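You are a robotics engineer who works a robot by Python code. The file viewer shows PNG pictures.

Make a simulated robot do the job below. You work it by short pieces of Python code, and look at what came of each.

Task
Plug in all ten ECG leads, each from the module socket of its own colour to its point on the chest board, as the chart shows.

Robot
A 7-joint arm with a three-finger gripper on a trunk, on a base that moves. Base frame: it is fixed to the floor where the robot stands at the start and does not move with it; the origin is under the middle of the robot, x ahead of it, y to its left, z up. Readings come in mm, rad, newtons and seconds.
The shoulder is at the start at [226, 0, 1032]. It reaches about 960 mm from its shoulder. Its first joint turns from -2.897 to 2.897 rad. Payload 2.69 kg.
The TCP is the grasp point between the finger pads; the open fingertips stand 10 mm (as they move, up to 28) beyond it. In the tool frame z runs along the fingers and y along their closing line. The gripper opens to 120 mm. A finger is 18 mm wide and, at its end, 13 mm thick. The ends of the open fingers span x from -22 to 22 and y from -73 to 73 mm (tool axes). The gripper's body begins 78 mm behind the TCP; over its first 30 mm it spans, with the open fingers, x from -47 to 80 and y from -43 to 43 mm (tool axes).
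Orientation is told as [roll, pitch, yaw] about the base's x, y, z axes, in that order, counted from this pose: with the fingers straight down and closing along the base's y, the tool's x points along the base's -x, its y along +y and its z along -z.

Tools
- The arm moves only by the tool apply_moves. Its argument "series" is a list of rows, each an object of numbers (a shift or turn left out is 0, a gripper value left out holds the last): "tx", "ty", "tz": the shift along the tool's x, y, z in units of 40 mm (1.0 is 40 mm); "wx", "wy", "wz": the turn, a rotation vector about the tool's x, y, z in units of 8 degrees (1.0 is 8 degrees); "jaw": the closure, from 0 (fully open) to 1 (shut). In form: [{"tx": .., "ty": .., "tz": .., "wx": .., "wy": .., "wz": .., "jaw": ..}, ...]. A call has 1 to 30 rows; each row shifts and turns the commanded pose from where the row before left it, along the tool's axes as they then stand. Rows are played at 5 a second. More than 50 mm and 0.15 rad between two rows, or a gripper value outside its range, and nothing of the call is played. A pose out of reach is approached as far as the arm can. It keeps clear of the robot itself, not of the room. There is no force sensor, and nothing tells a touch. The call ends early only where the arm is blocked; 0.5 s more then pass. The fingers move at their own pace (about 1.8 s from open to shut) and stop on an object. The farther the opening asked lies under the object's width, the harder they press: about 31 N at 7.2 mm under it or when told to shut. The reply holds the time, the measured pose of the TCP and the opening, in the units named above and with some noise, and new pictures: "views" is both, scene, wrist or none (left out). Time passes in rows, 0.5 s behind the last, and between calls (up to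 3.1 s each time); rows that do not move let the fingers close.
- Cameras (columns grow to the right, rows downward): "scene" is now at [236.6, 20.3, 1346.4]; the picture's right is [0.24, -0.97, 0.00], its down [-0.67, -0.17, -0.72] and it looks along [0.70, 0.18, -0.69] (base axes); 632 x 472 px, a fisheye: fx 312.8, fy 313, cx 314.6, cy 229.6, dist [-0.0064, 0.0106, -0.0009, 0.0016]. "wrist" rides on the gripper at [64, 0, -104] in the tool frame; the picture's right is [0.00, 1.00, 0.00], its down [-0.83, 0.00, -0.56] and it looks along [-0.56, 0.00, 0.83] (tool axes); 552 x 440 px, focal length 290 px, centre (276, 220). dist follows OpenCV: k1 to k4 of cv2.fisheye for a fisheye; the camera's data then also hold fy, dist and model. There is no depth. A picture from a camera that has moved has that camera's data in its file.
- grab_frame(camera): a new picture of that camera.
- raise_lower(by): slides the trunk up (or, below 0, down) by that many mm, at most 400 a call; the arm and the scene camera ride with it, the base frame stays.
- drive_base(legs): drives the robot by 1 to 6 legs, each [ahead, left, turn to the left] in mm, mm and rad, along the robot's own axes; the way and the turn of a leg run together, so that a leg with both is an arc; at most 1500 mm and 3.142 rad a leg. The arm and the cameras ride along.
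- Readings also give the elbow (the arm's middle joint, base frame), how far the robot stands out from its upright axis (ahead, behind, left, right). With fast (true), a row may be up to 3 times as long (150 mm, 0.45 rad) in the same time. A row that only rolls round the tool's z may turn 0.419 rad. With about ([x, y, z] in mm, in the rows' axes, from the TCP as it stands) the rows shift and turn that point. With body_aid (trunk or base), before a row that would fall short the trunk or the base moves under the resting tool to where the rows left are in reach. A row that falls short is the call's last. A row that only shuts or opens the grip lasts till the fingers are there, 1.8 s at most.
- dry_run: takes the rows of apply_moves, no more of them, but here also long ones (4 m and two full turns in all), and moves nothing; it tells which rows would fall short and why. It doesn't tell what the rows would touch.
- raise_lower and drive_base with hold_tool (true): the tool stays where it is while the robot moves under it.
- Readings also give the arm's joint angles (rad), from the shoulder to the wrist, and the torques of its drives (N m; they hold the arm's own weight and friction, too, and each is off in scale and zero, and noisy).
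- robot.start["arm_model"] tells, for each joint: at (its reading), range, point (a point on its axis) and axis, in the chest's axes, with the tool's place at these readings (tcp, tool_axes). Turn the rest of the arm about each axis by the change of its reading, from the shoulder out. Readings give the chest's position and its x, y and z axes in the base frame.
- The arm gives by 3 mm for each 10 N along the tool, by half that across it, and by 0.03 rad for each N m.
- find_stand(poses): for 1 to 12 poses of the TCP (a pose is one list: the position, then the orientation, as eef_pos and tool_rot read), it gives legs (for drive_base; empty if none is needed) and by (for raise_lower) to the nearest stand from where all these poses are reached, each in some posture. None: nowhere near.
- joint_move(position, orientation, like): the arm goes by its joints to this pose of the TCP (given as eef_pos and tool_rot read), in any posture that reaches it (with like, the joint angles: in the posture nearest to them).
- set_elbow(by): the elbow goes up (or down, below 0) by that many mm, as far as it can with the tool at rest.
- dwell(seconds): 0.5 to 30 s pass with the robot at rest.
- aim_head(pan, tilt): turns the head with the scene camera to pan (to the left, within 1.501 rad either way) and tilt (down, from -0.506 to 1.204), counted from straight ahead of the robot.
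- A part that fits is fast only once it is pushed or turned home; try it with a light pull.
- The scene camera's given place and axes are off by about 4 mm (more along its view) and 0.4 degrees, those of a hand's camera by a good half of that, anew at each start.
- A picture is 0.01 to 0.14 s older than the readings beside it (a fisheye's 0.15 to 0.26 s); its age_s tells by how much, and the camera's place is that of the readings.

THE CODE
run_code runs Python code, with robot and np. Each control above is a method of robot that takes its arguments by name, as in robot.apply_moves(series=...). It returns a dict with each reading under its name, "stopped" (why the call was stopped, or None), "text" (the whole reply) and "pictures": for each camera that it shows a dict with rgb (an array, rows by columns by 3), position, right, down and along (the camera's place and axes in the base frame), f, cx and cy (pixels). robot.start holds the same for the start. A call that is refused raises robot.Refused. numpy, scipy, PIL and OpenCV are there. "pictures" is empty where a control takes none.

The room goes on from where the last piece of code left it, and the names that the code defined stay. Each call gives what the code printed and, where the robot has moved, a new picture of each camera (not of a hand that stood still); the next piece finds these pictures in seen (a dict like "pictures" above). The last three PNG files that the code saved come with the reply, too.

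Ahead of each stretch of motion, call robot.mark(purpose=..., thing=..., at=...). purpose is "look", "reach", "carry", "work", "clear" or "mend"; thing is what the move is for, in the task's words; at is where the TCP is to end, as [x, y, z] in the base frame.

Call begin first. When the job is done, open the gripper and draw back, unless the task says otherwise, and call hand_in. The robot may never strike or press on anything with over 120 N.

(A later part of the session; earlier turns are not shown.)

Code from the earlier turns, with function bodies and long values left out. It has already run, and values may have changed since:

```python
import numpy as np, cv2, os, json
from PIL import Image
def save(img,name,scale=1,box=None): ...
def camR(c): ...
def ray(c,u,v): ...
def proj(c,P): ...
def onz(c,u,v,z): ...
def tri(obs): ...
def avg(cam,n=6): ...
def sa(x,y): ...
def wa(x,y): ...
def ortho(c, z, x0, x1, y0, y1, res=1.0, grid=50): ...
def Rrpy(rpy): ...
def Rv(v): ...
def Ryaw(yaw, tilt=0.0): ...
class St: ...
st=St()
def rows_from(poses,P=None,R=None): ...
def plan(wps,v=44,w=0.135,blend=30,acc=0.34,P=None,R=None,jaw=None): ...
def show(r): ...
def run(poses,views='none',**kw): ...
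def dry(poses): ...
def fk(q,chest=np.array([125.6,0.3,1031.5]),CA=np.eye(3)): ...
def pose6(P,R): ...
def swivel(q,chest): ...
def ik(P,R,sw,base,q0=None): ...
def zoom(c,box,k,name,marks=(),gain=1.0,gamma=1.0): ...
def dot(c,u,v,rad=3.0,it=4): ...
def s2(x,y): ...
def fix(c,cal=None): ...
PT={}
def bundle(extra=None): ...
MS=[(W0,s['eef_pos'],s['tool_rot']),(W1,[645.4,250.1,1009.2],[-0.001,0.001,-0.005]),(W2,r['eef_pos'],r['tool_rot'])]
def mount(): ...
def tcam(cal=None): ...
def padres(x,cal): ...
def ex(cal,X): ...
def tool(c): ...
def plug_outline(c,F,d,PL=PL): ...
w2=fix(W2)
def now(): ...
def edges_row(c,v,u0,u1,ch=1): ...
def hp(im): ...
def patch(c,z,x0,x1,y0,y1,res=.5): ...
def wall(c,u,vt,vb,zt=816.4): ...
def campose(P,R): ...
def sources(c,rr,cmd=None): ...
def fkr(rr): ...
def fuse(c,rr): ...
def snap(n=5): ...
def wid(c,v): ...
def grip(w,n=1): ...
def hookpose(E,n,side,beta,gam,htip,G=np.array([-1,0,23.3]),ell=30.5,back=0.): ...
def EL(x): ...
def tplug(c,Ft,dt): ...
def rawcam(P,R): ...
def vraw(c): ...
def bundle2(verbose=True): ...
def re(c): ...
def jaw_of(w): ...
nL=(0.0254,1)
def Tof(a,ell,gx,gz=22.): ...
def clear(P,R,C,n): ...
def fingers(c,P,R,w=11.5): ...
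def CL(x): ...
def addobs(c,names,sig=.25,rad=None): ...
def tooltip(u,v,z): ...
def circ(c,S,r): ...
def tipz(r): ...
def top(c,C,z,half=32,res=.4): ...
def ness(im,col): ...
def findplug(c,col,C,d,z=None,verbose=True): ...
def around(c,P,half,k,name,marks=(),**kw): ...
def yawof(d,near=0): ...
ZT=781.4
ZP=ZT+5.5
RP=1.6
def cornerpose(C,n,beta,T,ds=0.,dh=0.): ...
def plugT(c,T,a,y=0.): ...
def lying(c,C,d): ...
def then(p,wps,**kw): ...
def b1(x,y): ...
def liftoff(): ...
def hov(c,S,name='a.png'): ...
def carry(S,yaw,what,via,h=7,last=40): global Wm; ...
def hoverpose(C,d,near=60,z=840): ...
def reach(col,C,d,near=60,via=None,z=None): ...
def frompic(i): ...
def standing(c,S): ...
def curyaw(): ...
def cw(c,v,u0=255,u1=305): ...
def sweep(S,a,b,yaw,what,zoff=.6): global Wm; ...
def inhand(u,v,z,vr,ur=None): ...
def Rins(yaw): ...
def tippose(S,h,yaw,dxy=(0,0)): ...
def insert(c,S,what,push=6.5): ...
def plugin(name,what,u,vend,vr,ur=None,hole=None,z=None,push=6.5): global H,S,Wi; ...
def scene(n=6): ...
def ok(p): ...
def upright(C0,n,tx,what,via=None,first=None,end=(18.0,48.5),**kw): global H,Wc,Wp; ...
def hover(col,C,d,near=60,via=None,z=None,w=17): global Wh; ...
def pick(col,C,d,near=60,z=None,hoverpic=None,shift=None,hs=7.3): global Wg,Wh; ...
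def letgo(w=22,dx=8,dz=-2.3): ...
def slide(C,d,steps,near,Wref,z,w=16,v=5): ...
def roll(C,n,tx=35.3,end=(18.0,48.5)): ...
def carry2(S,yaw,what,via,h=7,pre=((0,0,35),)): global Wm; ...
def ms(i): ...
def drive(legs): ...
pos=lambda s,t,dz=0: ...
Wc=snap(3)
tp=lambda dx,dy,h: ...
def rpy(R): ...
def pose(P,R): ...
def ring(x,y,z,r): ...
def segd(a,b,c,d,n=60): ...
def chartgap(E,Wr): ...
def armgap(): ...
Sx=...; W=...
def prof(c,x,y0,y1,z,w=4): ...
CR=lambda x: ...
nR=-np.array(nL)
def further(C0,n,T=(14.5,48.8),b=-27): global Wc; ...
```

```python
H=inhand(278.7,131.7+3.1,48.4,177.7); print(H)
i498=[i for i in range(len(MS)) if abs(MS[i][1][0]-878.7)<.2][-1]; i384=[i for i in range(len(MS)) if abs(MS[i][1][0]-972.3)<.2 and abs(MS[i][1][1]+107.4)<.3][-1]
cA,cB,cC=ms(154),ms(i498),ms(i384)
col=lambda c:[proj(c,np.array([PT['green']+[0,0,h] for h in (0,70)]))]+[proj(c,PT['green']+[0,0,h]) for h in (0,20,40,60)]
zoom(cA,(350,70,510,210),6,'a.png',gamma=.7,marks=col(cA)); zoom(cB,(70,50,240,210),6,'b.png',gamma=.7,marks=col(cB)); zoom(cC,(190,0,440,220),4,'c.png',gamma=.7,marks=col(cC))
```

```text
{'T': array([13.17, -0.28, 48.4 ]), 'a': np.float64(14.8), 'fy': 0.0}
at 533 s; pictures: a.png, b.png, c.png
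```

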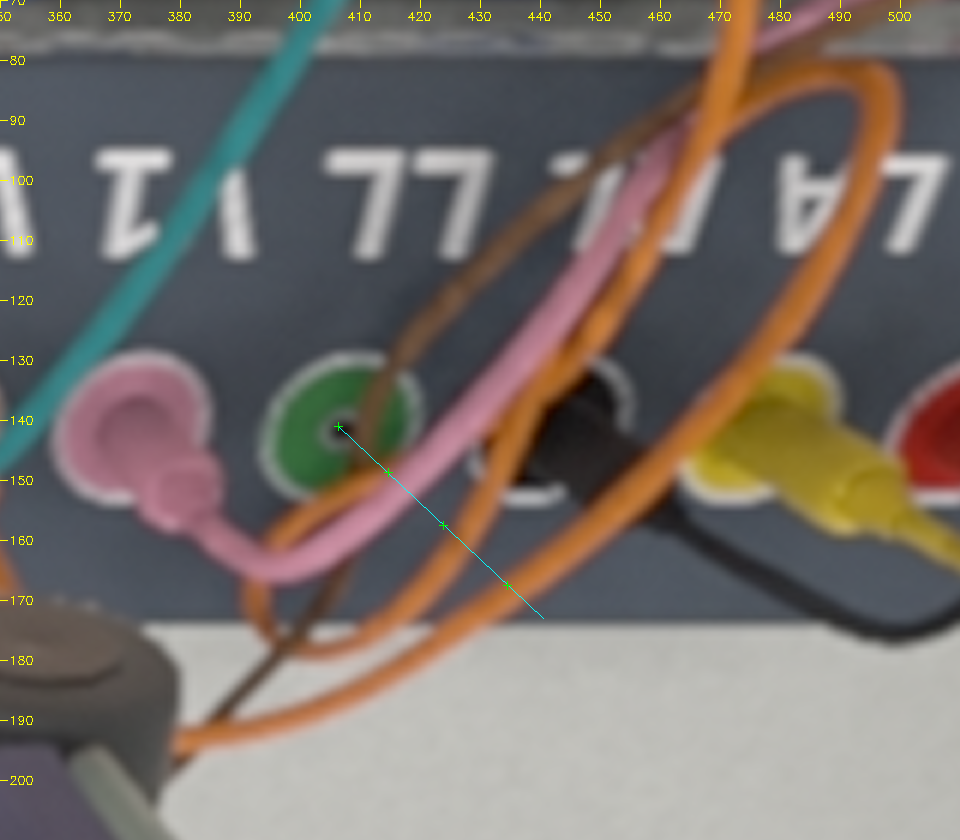

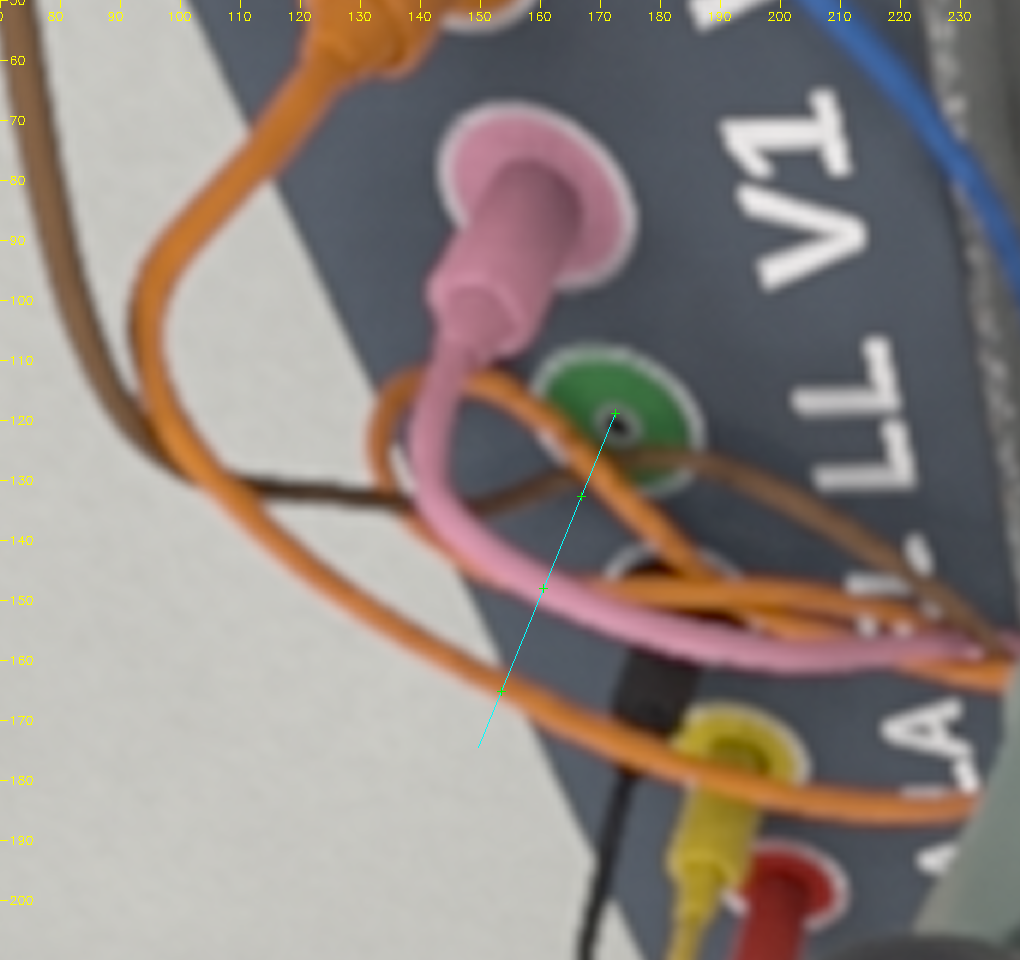

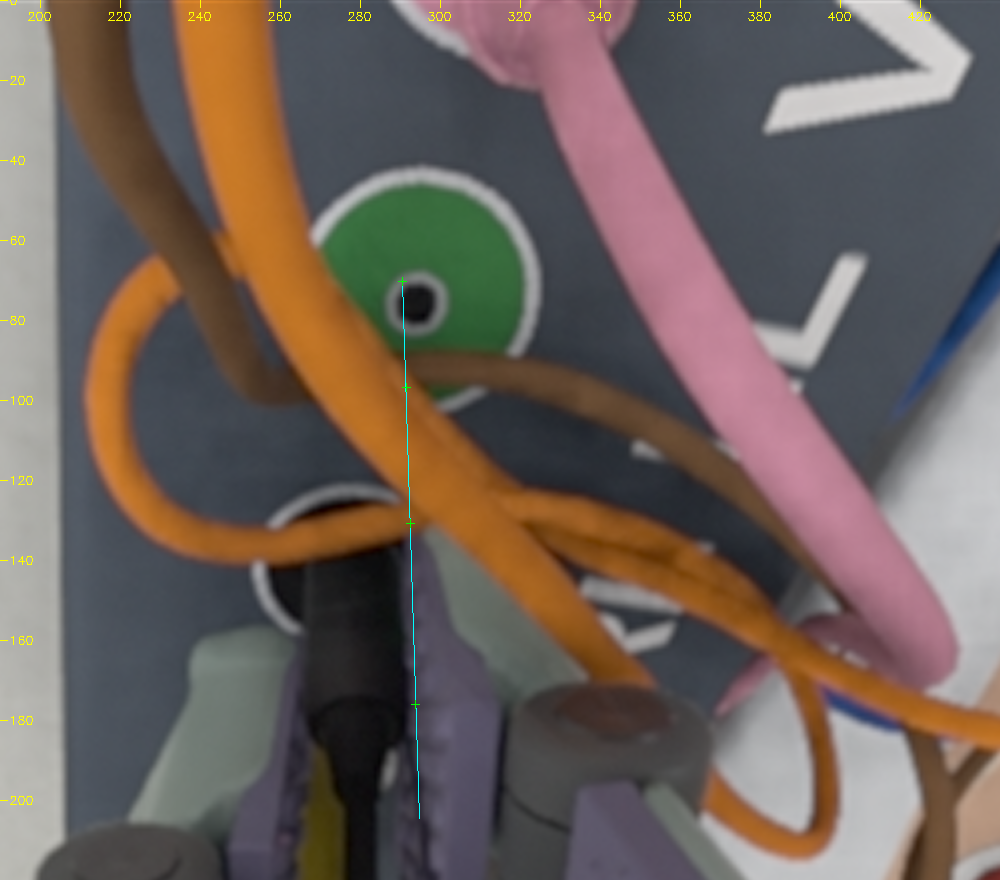

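```python
PT['green']=onz(cC,293.8,75.2,842.2); print(PT['green'],onz(cA,406.8,141.6,842.2),onz(cB,172.8,121,842.2))
Ph,Rh=tippose(PT['green']+[-2,-3,0],7,-80)
p=then(liftoff(),[([660,-358,900],Ryaw(-90,-12)),([715,-285,975],Ryaw(-86,4)),([900,-180,1010],Ryaw(-81,14)),(Ph+[-2,-3,92],Rh)],blend=25)
p=then(p,[(Ph,Rh)],v=18)
if ok(p):
    robot.mark(purpose='carry',thing='green lead',at=[float(v) for v in Ph])
    run(p); Wm=snap(4); hov(Wm,PT['green'])
    zoom(Wm,(190,20,380,220),5,'b.png',gamma=.7)
```

```text
[ 971.69 -140.35  842.2 ] [ 973.93 -141.45  842.2 ] [ 973.83 -139.89  842.2 ]
t 542.5 eef [ 971.3 -142.5  907.8] err [1.27 1.16 6.84] roterr(deg) [ 0.04 -0.84 -0.34] w 12.1 q [-0.84  1.65  1.37  1.16 -1.78 -1.65  1.04] elb [613.3, -3.9, 1059.5] 
pose [ 971.37 -143.13  906.59] off [1.34 0.53 5.63] [ 0.13 -0.78 -0.36] fk [1.22 0.54 5.05] tau [-0.06, 24.93, -9.97, 0.12, -0.25, 0.26, -0.15]
socket px [279.06 116.44]
at 543 s; pictures: scene, wrist, a.png, b.png
```

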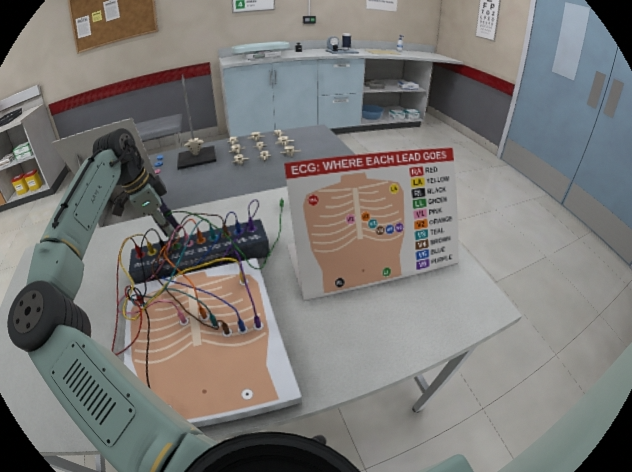

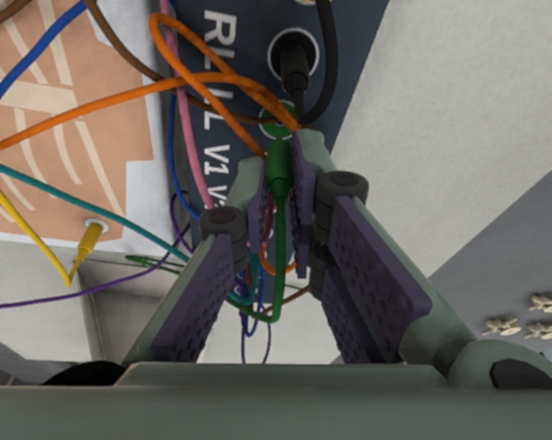

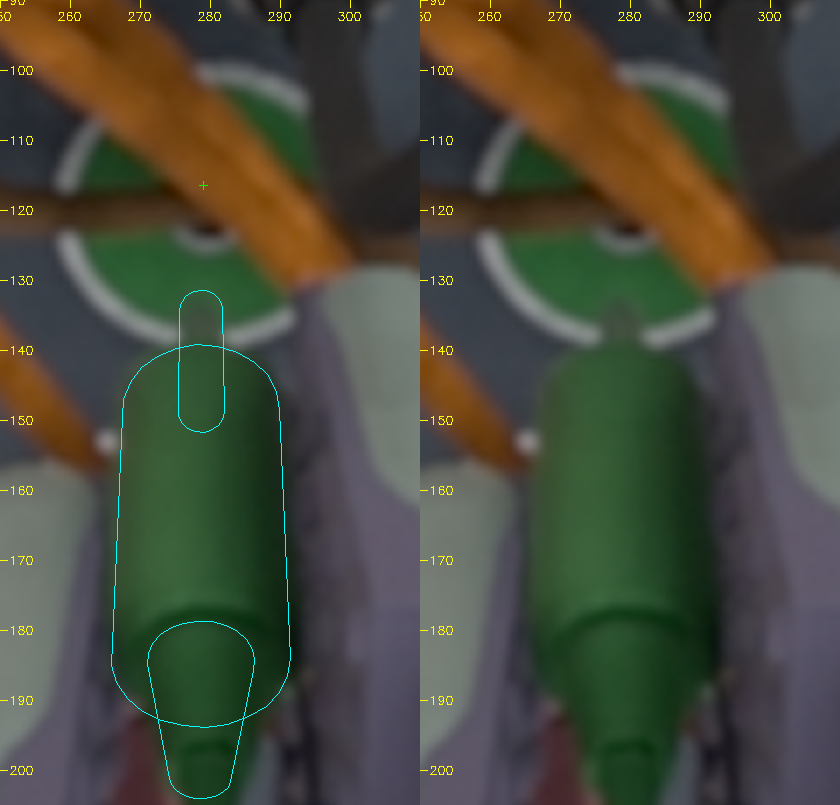

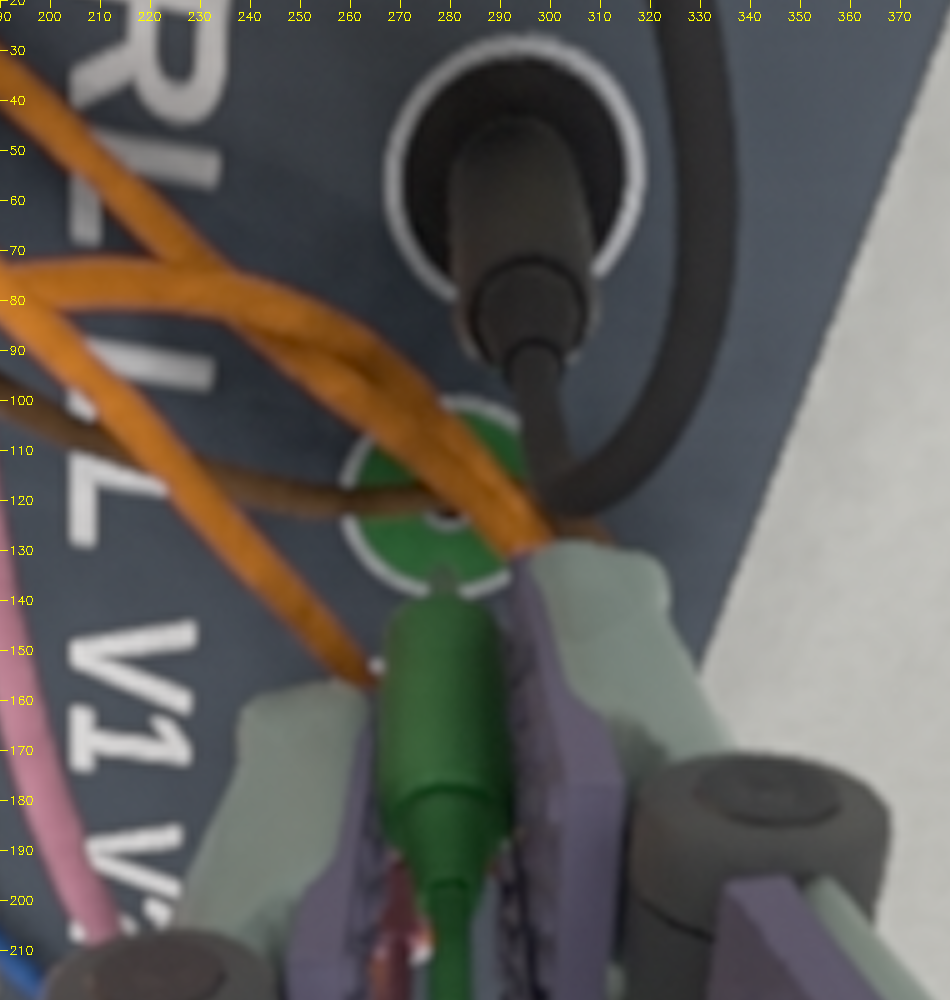

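```python
H=inhand(278.6,132.3+3.1,48.2,177.5,279.5); print(H)
S=onz(Wm,279.9,120.4,842.2); print(S); PT['green']=S
off=Wm['P']-st.P; Rh=Rins(-80); dR=(Wm['R']-st.R)@H['T']
tp=lambda dx,dy,h:(tippose(S+[dx,dy,0],h,-80)[0]-off-dR,Rh)
robot.mark(purpose='mend',thing='brown lead over the green socket',at=[float(v) for v in tp(0,0,5)[0]])
p=plan([tp(-1,-5.5,9),tp(-1,-5.5,-.2)],v=6,blend=0,acc=.6)
p=then(p,[tp(1,4,-.2),tp(6,14,-.2)],v=5,blend=0,acc=.6)
p=then(p,[tp(3,5,2),tp(0,-1,5)],v=6,blend=0,acc=.6)
run(p); Wm=snap(3); hov(Wm,S); zoom(Wm,(190,20,380,220),5,'b.png',gamma=.7)
```

```text
{'T': array([12.92, -0.33, 48.2 ]), 'a': np.float64(14.100000000000001), 'fy': np.float64(-0.010711606439200315)}
[ 972.56 -142.58  842.2 ]
t 545.7 eef [ 971.3 -142.9  899.1] err [0.83 2.13 6.04] roterr(deg) [ 0.11 -0.6  -0.31] w 12.1 q [-0.85  1.63  1.37  1.18 -1.76 -1.63  1.03] elb [614.3, -3.2, 1052.2] 
pose [ 972.04 -143.94  899.24] off [1.57 1.1  6.18] [ 0.11 -0.6  -0.25] fk [1.82 0.73 6.39] tau [-0.07, 24.07, -10.23, 0.1, -0.35, 0.33, -0.06]
socket px [278.34 127.29]
at 546 s; pictures: scene, wrist, a.png, b.png
```

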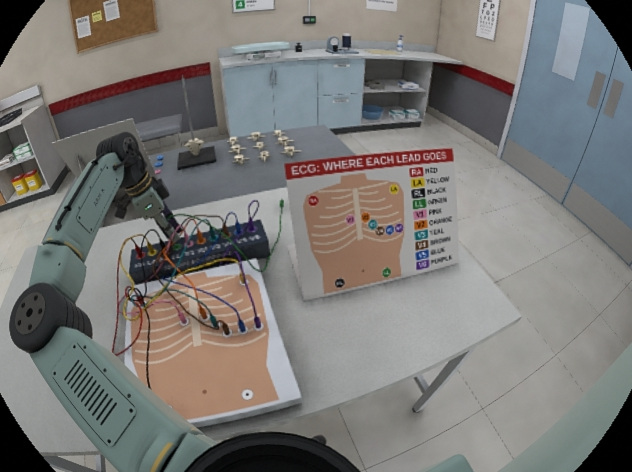

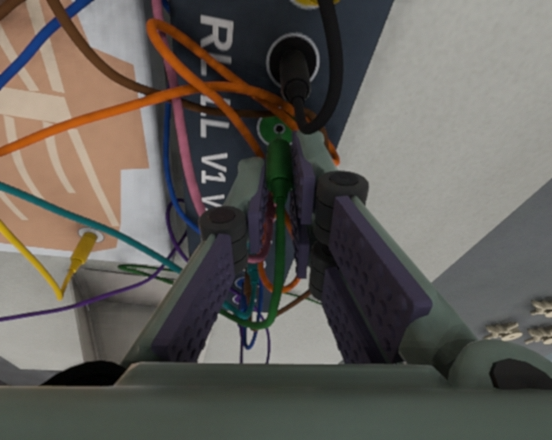

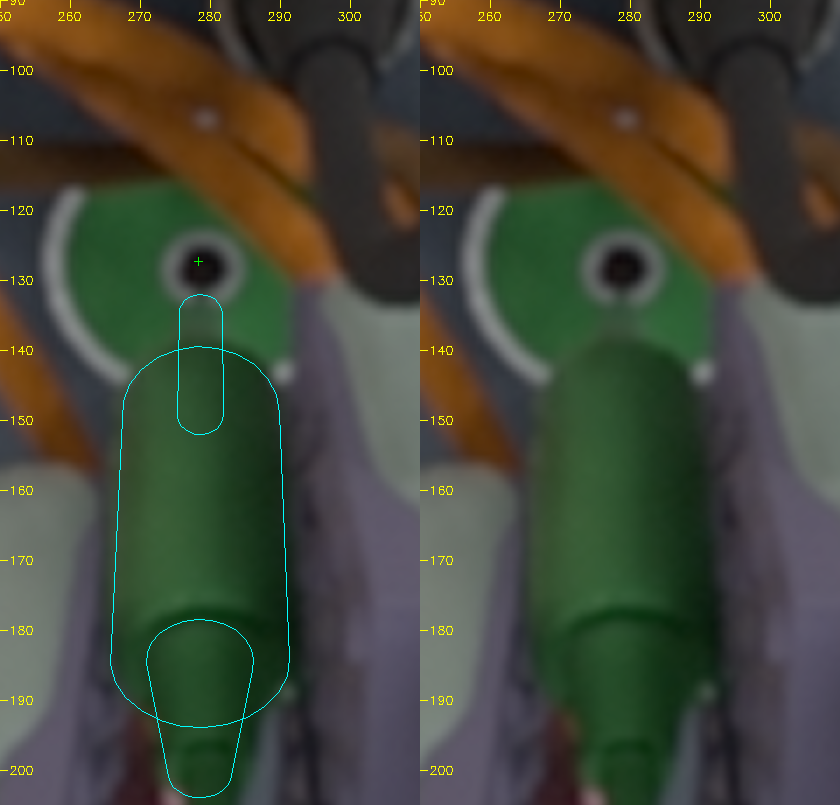

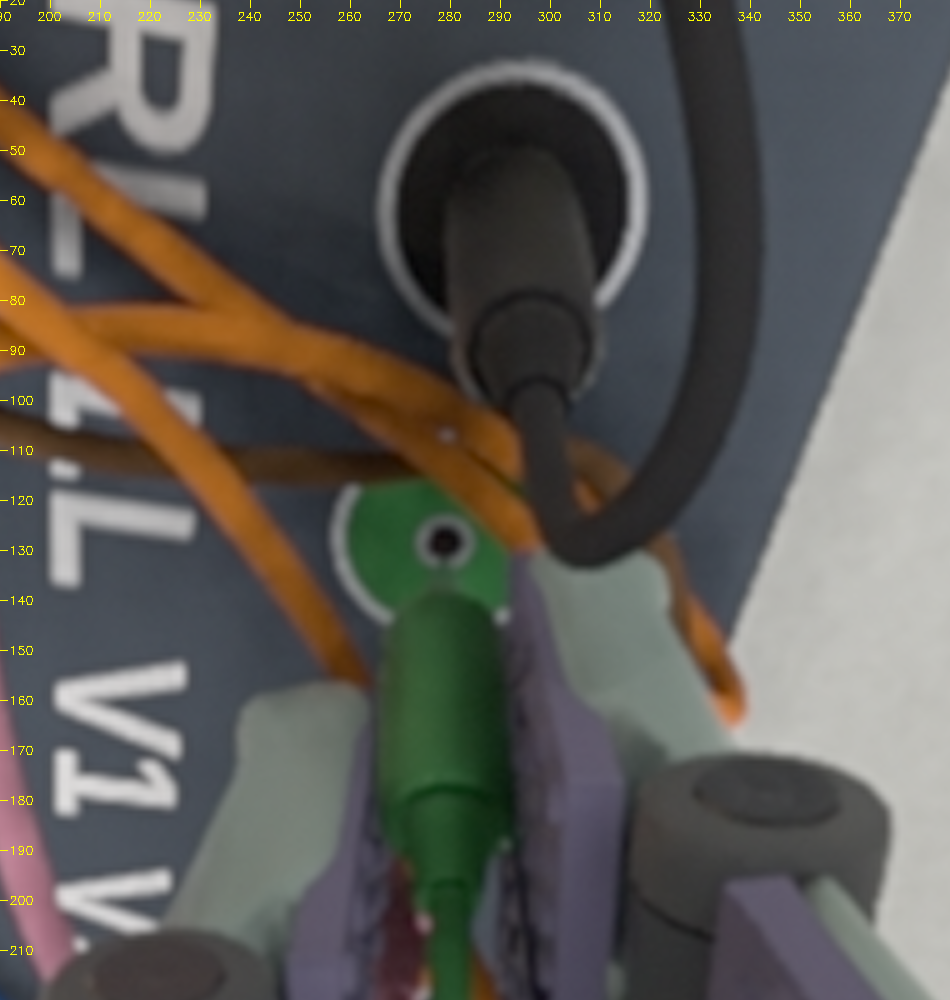

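```python
Wi=plugin('green','green lead',278.6,132.2,177.6,ur=279.5,hole=(278.9,128.3),z=48.0)
zoom(Wi,(220,70,350,205),6,'b.png',gamma=0.6,marks=[circ(Wi,S,12.5)])
```

```text
{'T': array([13.03, -0.33, 48.  ]), 'a': np.float64(14.200000000000001), 'fy': np.float64(-0.010710938655307542)}
S [ 972.96 -143.12  842.2 ] [ 0.4  -0.54  0.  ]
tip err [-0.36  0.25  7.32]
t 546.9 eef [ 973.4 -144.2  887.7] err [2.59 0.99 7.45] roterr(deg) [ 0.05 -0.72 -0.22] w 12.1 q [-0.85  1.63  1.4   1.19 -1.77 -1.61  1.04] elb [613.8, -1.5, 1052.5] 
  first push: tip [ 0.33 -0.13 -3.41]
t 547.8 eef [ 971.8 -146.1  880.9] err [ 0.99 -0.91 14.05] roterr(deg) [-0.18 -0.7  -0.29] w 12.1 q [-0.85  1.61  1.4   1.19 -1.76 -1.6   1.04] elb [612.0, 1.2, 1045.0] 
  pressed: tip [  1.24  -0.05 -12.99] force ~ 19.5
t 548.8 eef [ 971.9 -146.   880.8] err [ 1.09 -0.81  5.74] roterr(deg) [-0.14 -0.58 -0.32] w 12.1 q [-0.85  1.61  1.4   1.19 -1.76 -1.6   1.04] elb [612.0, -2.9, 1046.1] 
  pulled: tip [  0.52  -1.29 -12.49]
pose [ 972.77 -146.    880.07] off [ 1.96 -0.81  5.01] [-0.15 -0.6  -0.36] fk [ 2.33 -0.29  4.6 ] tau [-2.86, 26.52, -10.74, -0.91, 0.48, -0.38, -0.07]
at 549 s; pictures: scene, wrist, a.png, b.png
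```

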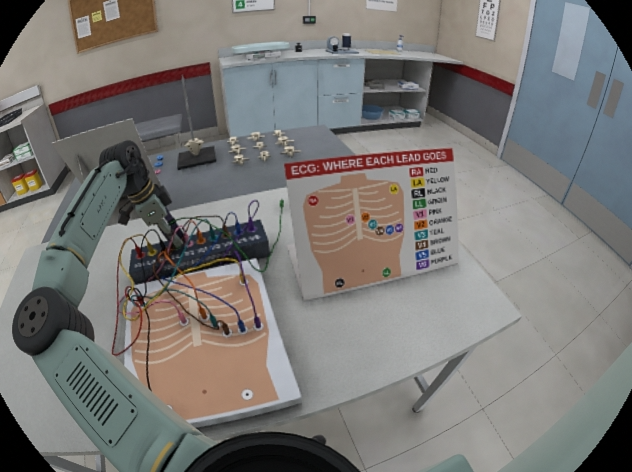

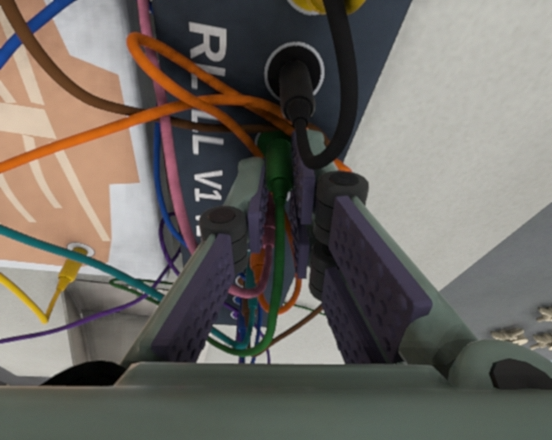

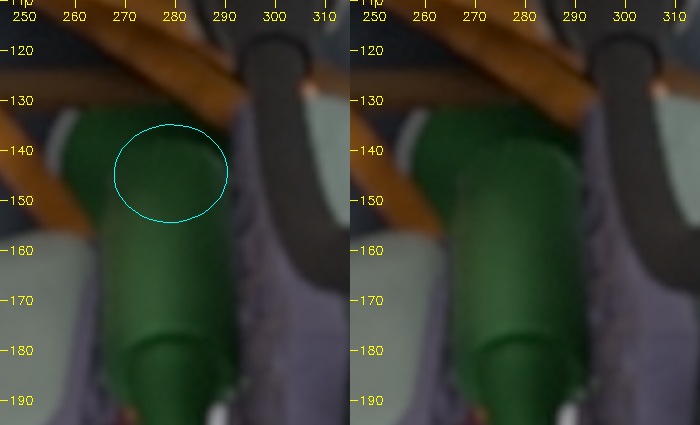

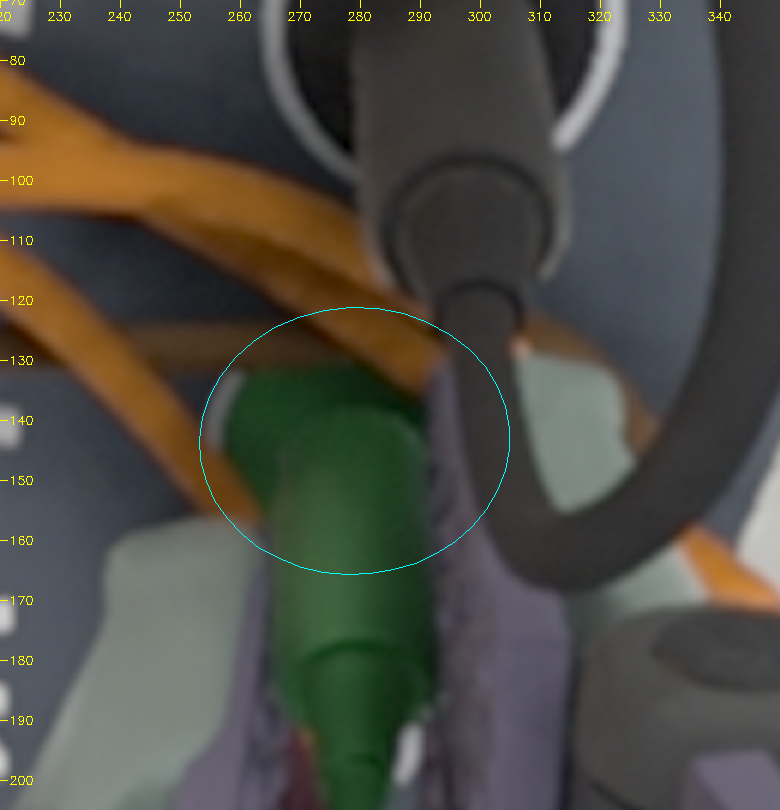

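```python
r=run([(st.P+[0,0,1.7],st.R,1.0)]); w=snap(4)
Image.fromarray(np.concatenate([zoom(Wi,(235,20,335,205),4,None,gamma=.55),zoom(w,(235,20,335,205),4,None,gamma=.55)],1)).save('a.png')
Sx=scene(6); zoom(Sx,(220,180,320,300),8,'b.png',gamma=.8)
print(findplug(Sx,'green',onz(Sx,281.5,203,ZP),np.array([.9,-.4,0])))
```

```text
t 549.4 eef [ 972.3 -144.7  881.4] err [1.49 0.49 4.64] roterr(deg) [-0.17 -0.42 -0.36] w 12.1 q [-0.85  1.62  1.4   1.19 -1.76 -1.61  1.04] elb [614.1, -1.4, 1044.2] 
pose [ 972.99 -145.75  881.07] off [ 2.18 -0.56  4.3 ] [-0.16 -0.39 -0.39] fk [ 2.52 -0.54  4.54] tau [-2.76, 27.14, -11.04, -0.65, 0.53, 0.29, -0.12]
green centre [1129.96 -460.06] dir -16.9 rms 0.16
(array([1129.96, -460.06,  786.9 ]), array([ 0.96, -0.29,  0.  ]))
at 549 s; pictures: scene, wrist, a.png, b.png
```

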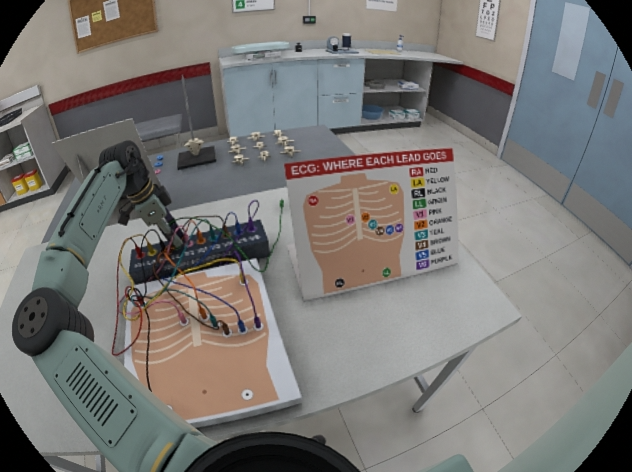

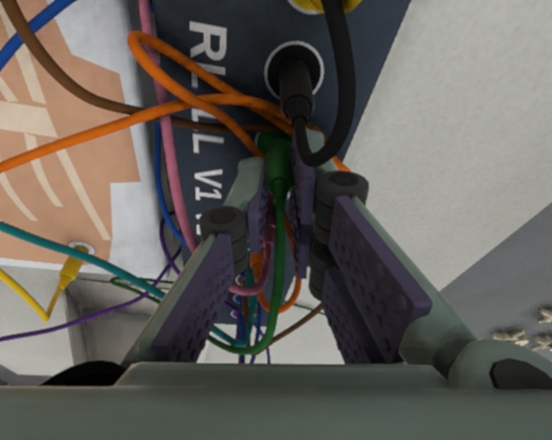

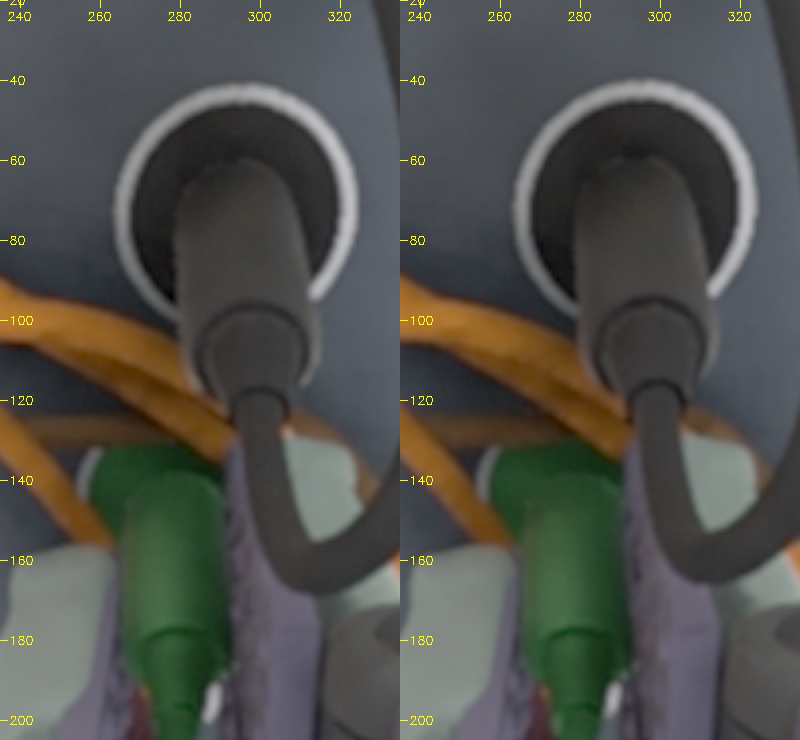

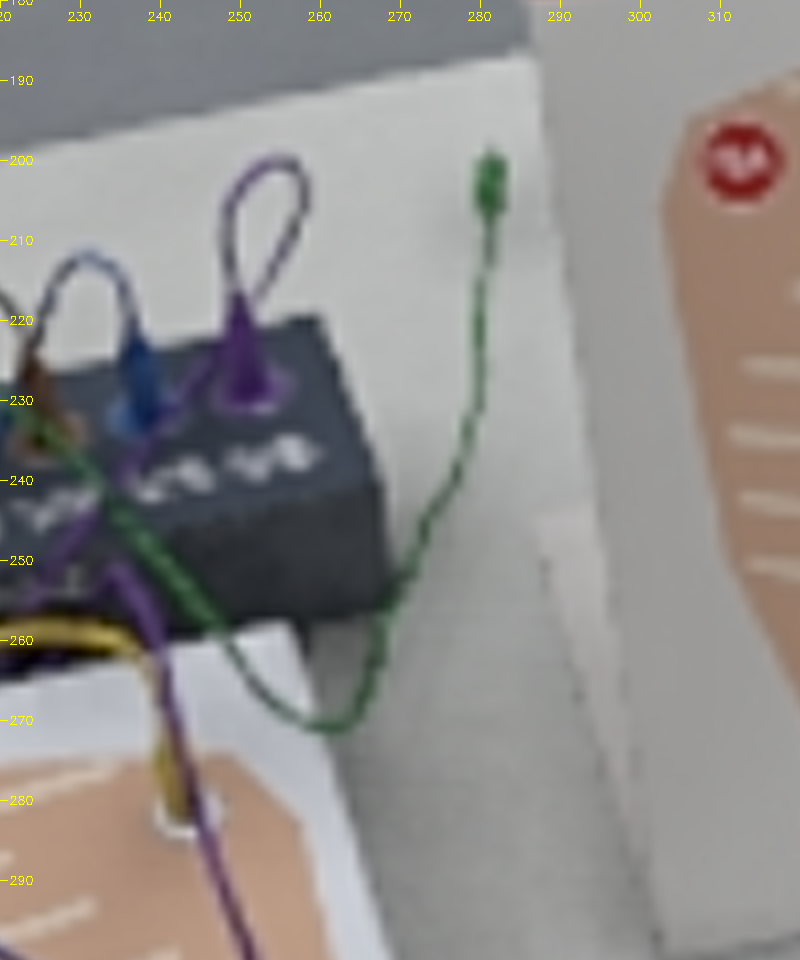

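```python
def taus(n=8):
    rs=[robot.grab_frame(camera='wrist') for _ in range(n)]
    print('eef',np.mean([x['eef_pos'] for x in rs],0).round(2),'tau',np.mean([x['joint torques'] for x in rs],0).round(2))
taus()
r=run([(st.P+[0,0,1.5],st.R,1.0)]); w2=snap(4); taus()
Image.fromarray(np.concatenate([zoom(c_,(235,20,335,205),4,None,gamma=.55) for c_ in (Wi,w,w2)],1)).save('a.png')
```

```text
Traceback (most recent call last):
  File "code192", line 5, in <module>
    taus()
    ~~~~^^
  File "code192", line 4, in taus
    print('eef',np.mean([x['eef_pos'] for x in rs],0).round(2),'tau',np.mean([x['joint torques'] for x in rs],0).round(2))
                         ~^^^^^^^^^^^
KeyError: 'eef_pos'
at 549 s; pictures: none, as the robot has not moved
```

```python
r=run([(st.P+[0,0,1.5],st.R,1.0)]); w2=snap(4)
Image.fromarray(np.concatenate([zoom(c_,(235,20,335,205),4,None,gamma=.55) for c_ in (Wi,w,w2)],1)).save('a.png')
Image.fromarray(np.concatenate([zoom(c_,(248,120,298,165),8,None,gamma=.45) for c_ in (Wi,w,w2)],1)).save('b.png')
```

```text
t 549.9 eef [ 972.7 -145.   883.5] err [1.89 0.19 5.24] roterr(deg) [-0.19 -0.65 -0.42] w 12.1 q [-0.85  1.62  1.4   1.19 -1.76 -1.61  1.04] elb [613.3, -2.5, 1048.4] 
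pose [ 972.94 -144.84  882.51] off [2.12 0.35 4.24] [-0.2  -0.57 -0.35] fk [2.16 0.47 3.82] tau [-3.22, 26.68, -10.75, -0.51, 0.38, -0.24, -0.13]
at 550 s; pictures: scene, wrist, a.png, b.png
```

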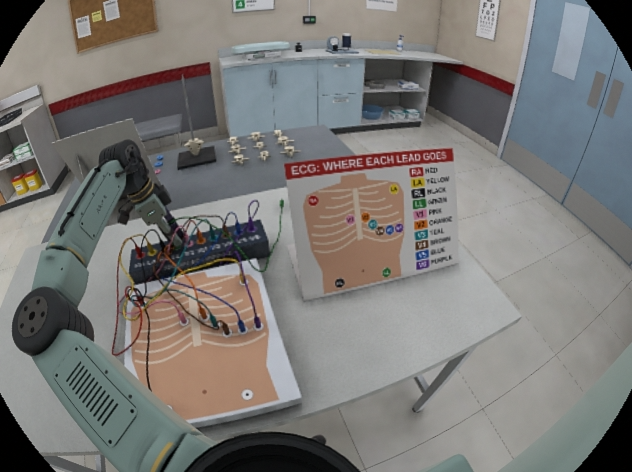

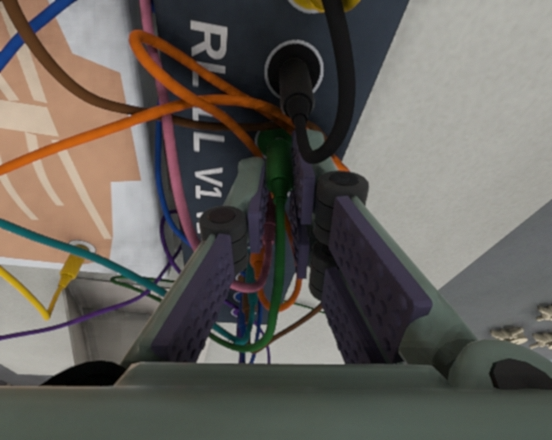

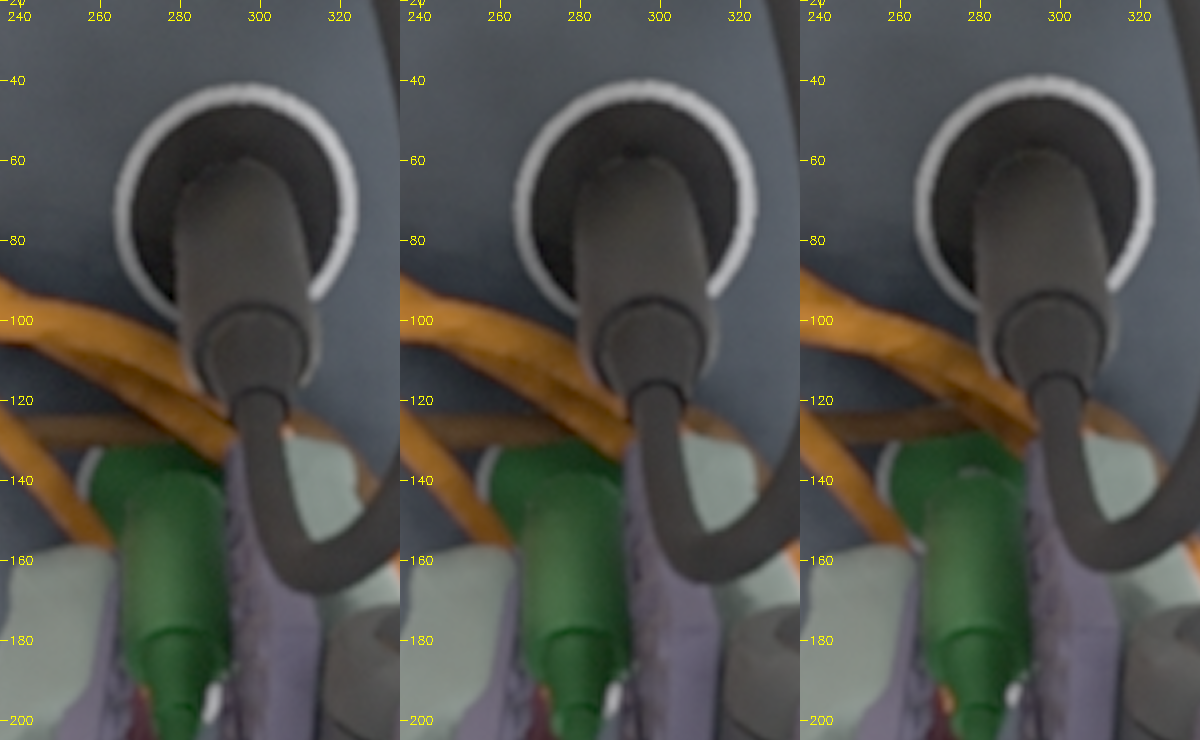

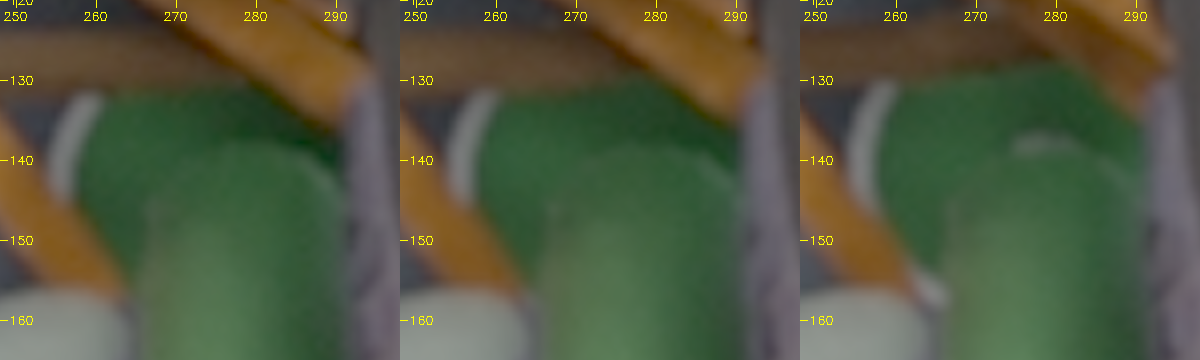

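```python
import inspect
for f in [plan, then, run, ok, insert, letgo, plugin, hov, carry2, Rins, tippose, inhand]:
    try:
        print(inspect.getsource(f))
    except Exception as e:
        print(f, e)
print(st.P, st.jaw, H)
c=snap('g0')
s=scene('g0s')
```

```text
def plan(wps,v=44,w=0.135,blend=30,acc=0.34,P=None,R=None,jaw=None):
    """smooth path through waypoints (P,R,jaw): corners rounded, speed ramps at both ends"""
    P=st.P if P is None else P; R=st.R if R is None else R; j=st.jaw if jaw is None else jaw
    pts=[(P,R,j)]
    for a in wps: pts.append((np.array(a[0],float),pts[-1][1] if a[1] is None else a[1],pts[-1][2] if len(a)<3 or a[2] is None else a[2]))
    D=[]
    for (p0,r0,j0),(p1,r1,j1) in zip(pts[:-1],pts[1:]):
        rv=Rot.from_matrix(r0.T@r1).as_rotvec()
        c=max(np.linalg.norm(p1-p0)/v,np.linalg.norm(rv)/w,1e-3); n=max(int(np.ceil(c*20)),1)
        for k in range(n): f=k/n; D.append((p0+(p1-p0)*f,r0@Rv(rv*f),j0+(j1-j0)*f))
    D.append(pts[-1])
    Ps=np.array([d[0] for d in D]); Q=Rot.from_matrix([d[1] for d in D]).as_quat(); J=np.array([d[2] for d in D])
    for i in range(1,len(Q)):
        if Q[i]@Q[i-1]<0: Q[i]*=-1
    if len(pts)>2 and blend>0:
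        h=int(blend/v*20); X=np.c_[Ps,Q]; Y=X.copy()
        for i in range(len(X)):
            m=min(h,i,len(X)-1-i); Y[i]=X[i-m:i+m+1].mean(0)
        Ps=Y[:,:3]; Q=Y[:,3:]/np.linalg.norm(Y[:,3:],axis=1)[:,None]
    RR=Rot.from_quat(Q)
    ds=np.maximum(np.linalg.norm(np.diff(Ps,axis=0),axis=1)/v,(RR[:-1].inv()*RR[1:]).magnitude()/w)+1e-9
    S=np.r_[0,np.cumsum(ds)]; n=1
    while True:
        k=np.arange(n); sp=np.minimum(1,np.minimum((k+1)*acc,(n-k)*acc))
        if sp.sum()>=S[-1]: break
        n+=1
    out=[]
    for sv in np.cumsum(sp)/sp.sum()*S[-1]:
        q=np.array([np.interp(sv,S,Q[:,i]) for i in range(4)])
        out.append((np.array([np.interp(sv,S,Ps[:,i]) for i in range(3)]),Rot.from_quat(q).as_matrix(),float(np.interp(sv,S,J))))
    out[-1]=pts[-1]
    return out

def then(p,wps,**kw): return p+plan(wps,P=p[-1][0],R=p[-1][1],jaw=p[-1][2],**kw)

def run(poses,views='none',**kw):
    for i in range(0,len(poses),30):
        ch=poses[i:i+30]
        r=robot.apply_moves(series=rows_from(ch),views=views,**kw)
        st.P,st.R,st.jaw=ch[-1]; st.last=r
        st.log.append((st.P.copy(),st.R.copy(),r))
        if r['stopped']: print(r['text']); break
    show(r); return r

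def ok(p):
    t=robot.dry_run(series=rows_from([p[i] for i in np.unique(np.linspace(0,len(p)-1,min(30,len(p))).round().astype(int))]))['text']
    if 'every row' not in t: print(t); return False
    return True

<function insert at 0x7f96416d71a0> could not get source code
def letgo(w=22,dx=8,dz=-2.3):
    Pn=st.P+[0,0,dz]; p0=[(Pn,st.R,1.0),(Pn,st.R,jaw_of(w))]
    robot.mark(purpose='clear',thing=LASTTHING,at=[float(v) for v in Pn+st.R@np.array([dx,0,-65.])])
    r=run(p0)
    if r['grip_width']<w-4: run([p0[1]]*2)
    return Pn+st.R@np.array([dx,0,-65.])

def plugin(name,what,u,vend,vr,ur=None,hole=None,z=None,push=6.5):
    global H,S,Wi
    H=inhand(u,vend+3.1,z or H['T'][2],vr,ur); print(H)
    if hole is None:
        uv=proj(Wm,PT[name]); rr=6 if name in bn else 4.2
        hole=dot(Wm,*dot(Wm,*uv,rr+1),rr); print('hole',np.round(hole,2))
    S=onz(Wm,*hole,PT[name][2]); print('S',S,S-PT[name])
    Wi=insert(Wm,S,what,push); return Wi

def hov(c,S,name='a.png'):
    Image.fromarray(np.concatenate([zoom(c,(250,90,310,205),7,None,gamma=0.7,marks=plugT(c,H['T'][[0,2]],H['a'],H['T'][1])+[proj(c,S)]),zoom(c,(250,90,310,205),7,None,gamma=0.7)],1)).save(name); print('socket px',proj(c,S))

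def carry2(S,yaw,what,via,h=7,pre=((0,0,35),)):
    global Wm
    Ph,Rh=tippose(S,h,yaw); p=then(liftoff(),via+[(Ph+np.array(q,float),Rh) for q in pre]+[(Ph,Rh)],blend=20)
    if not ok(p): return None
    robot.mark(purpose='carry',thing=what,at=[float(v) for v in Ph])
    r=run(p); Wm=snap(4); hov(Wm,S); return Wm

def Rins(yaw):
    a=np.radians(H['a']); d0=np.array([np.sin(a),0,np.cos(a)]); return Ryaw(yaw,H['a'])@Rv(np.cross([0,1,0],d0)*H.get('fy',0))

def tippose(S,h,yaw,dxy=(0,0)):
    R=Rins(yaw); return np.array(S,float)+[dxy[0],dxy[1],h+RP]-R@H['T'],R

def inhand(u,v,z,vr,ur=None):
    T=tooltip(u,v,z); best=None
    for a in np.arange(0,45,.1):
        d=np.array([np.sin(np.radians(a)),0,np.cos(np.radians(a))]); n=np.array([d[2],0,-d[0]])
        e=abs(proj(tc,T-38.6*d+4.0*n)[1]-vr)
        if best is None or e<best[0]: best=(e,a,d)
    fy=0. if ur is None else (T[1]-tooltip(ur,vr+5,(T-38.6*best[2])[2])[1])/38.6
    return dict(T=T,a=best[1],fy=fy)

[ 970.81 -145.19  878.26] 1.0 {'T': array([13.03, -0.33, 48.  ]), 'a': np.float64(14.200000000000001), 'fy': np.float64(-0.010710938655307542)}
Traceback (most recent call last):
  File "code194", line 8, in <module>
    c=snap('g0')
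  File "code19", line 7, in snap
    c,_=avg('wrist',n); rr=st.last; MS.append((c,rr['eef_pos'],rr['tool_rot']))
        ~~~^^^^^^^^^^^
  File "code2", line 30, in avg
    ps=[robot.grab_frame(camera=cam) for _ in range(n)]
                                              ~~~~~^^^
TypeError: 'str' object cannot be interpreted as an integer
at 550 s; pictures: none, as the robot has not moved
```

```python
c=snap(4)
s=scene(4)
Image.fromarray(c['rgb'].astype(np.uint8)).resize((1104,880),Image.LANCZOS).save('a.png')
Image.fromarray(s['rgb'].astype(np.uint8)).resize((1264,944),Image.LANCZOS).save('b.png')
```

```text
pose [ 972.94 -144.84  882.51] off [2.12 0.35 4.24] [-0.2  -0.57 -0.35] fk [2.16 0.47 3.82] tau [-3.22, 26.68, -10.75, -0.51, 0.38, -0.24, -0.13]
at 550 s; pictures: a.png, b.png
```

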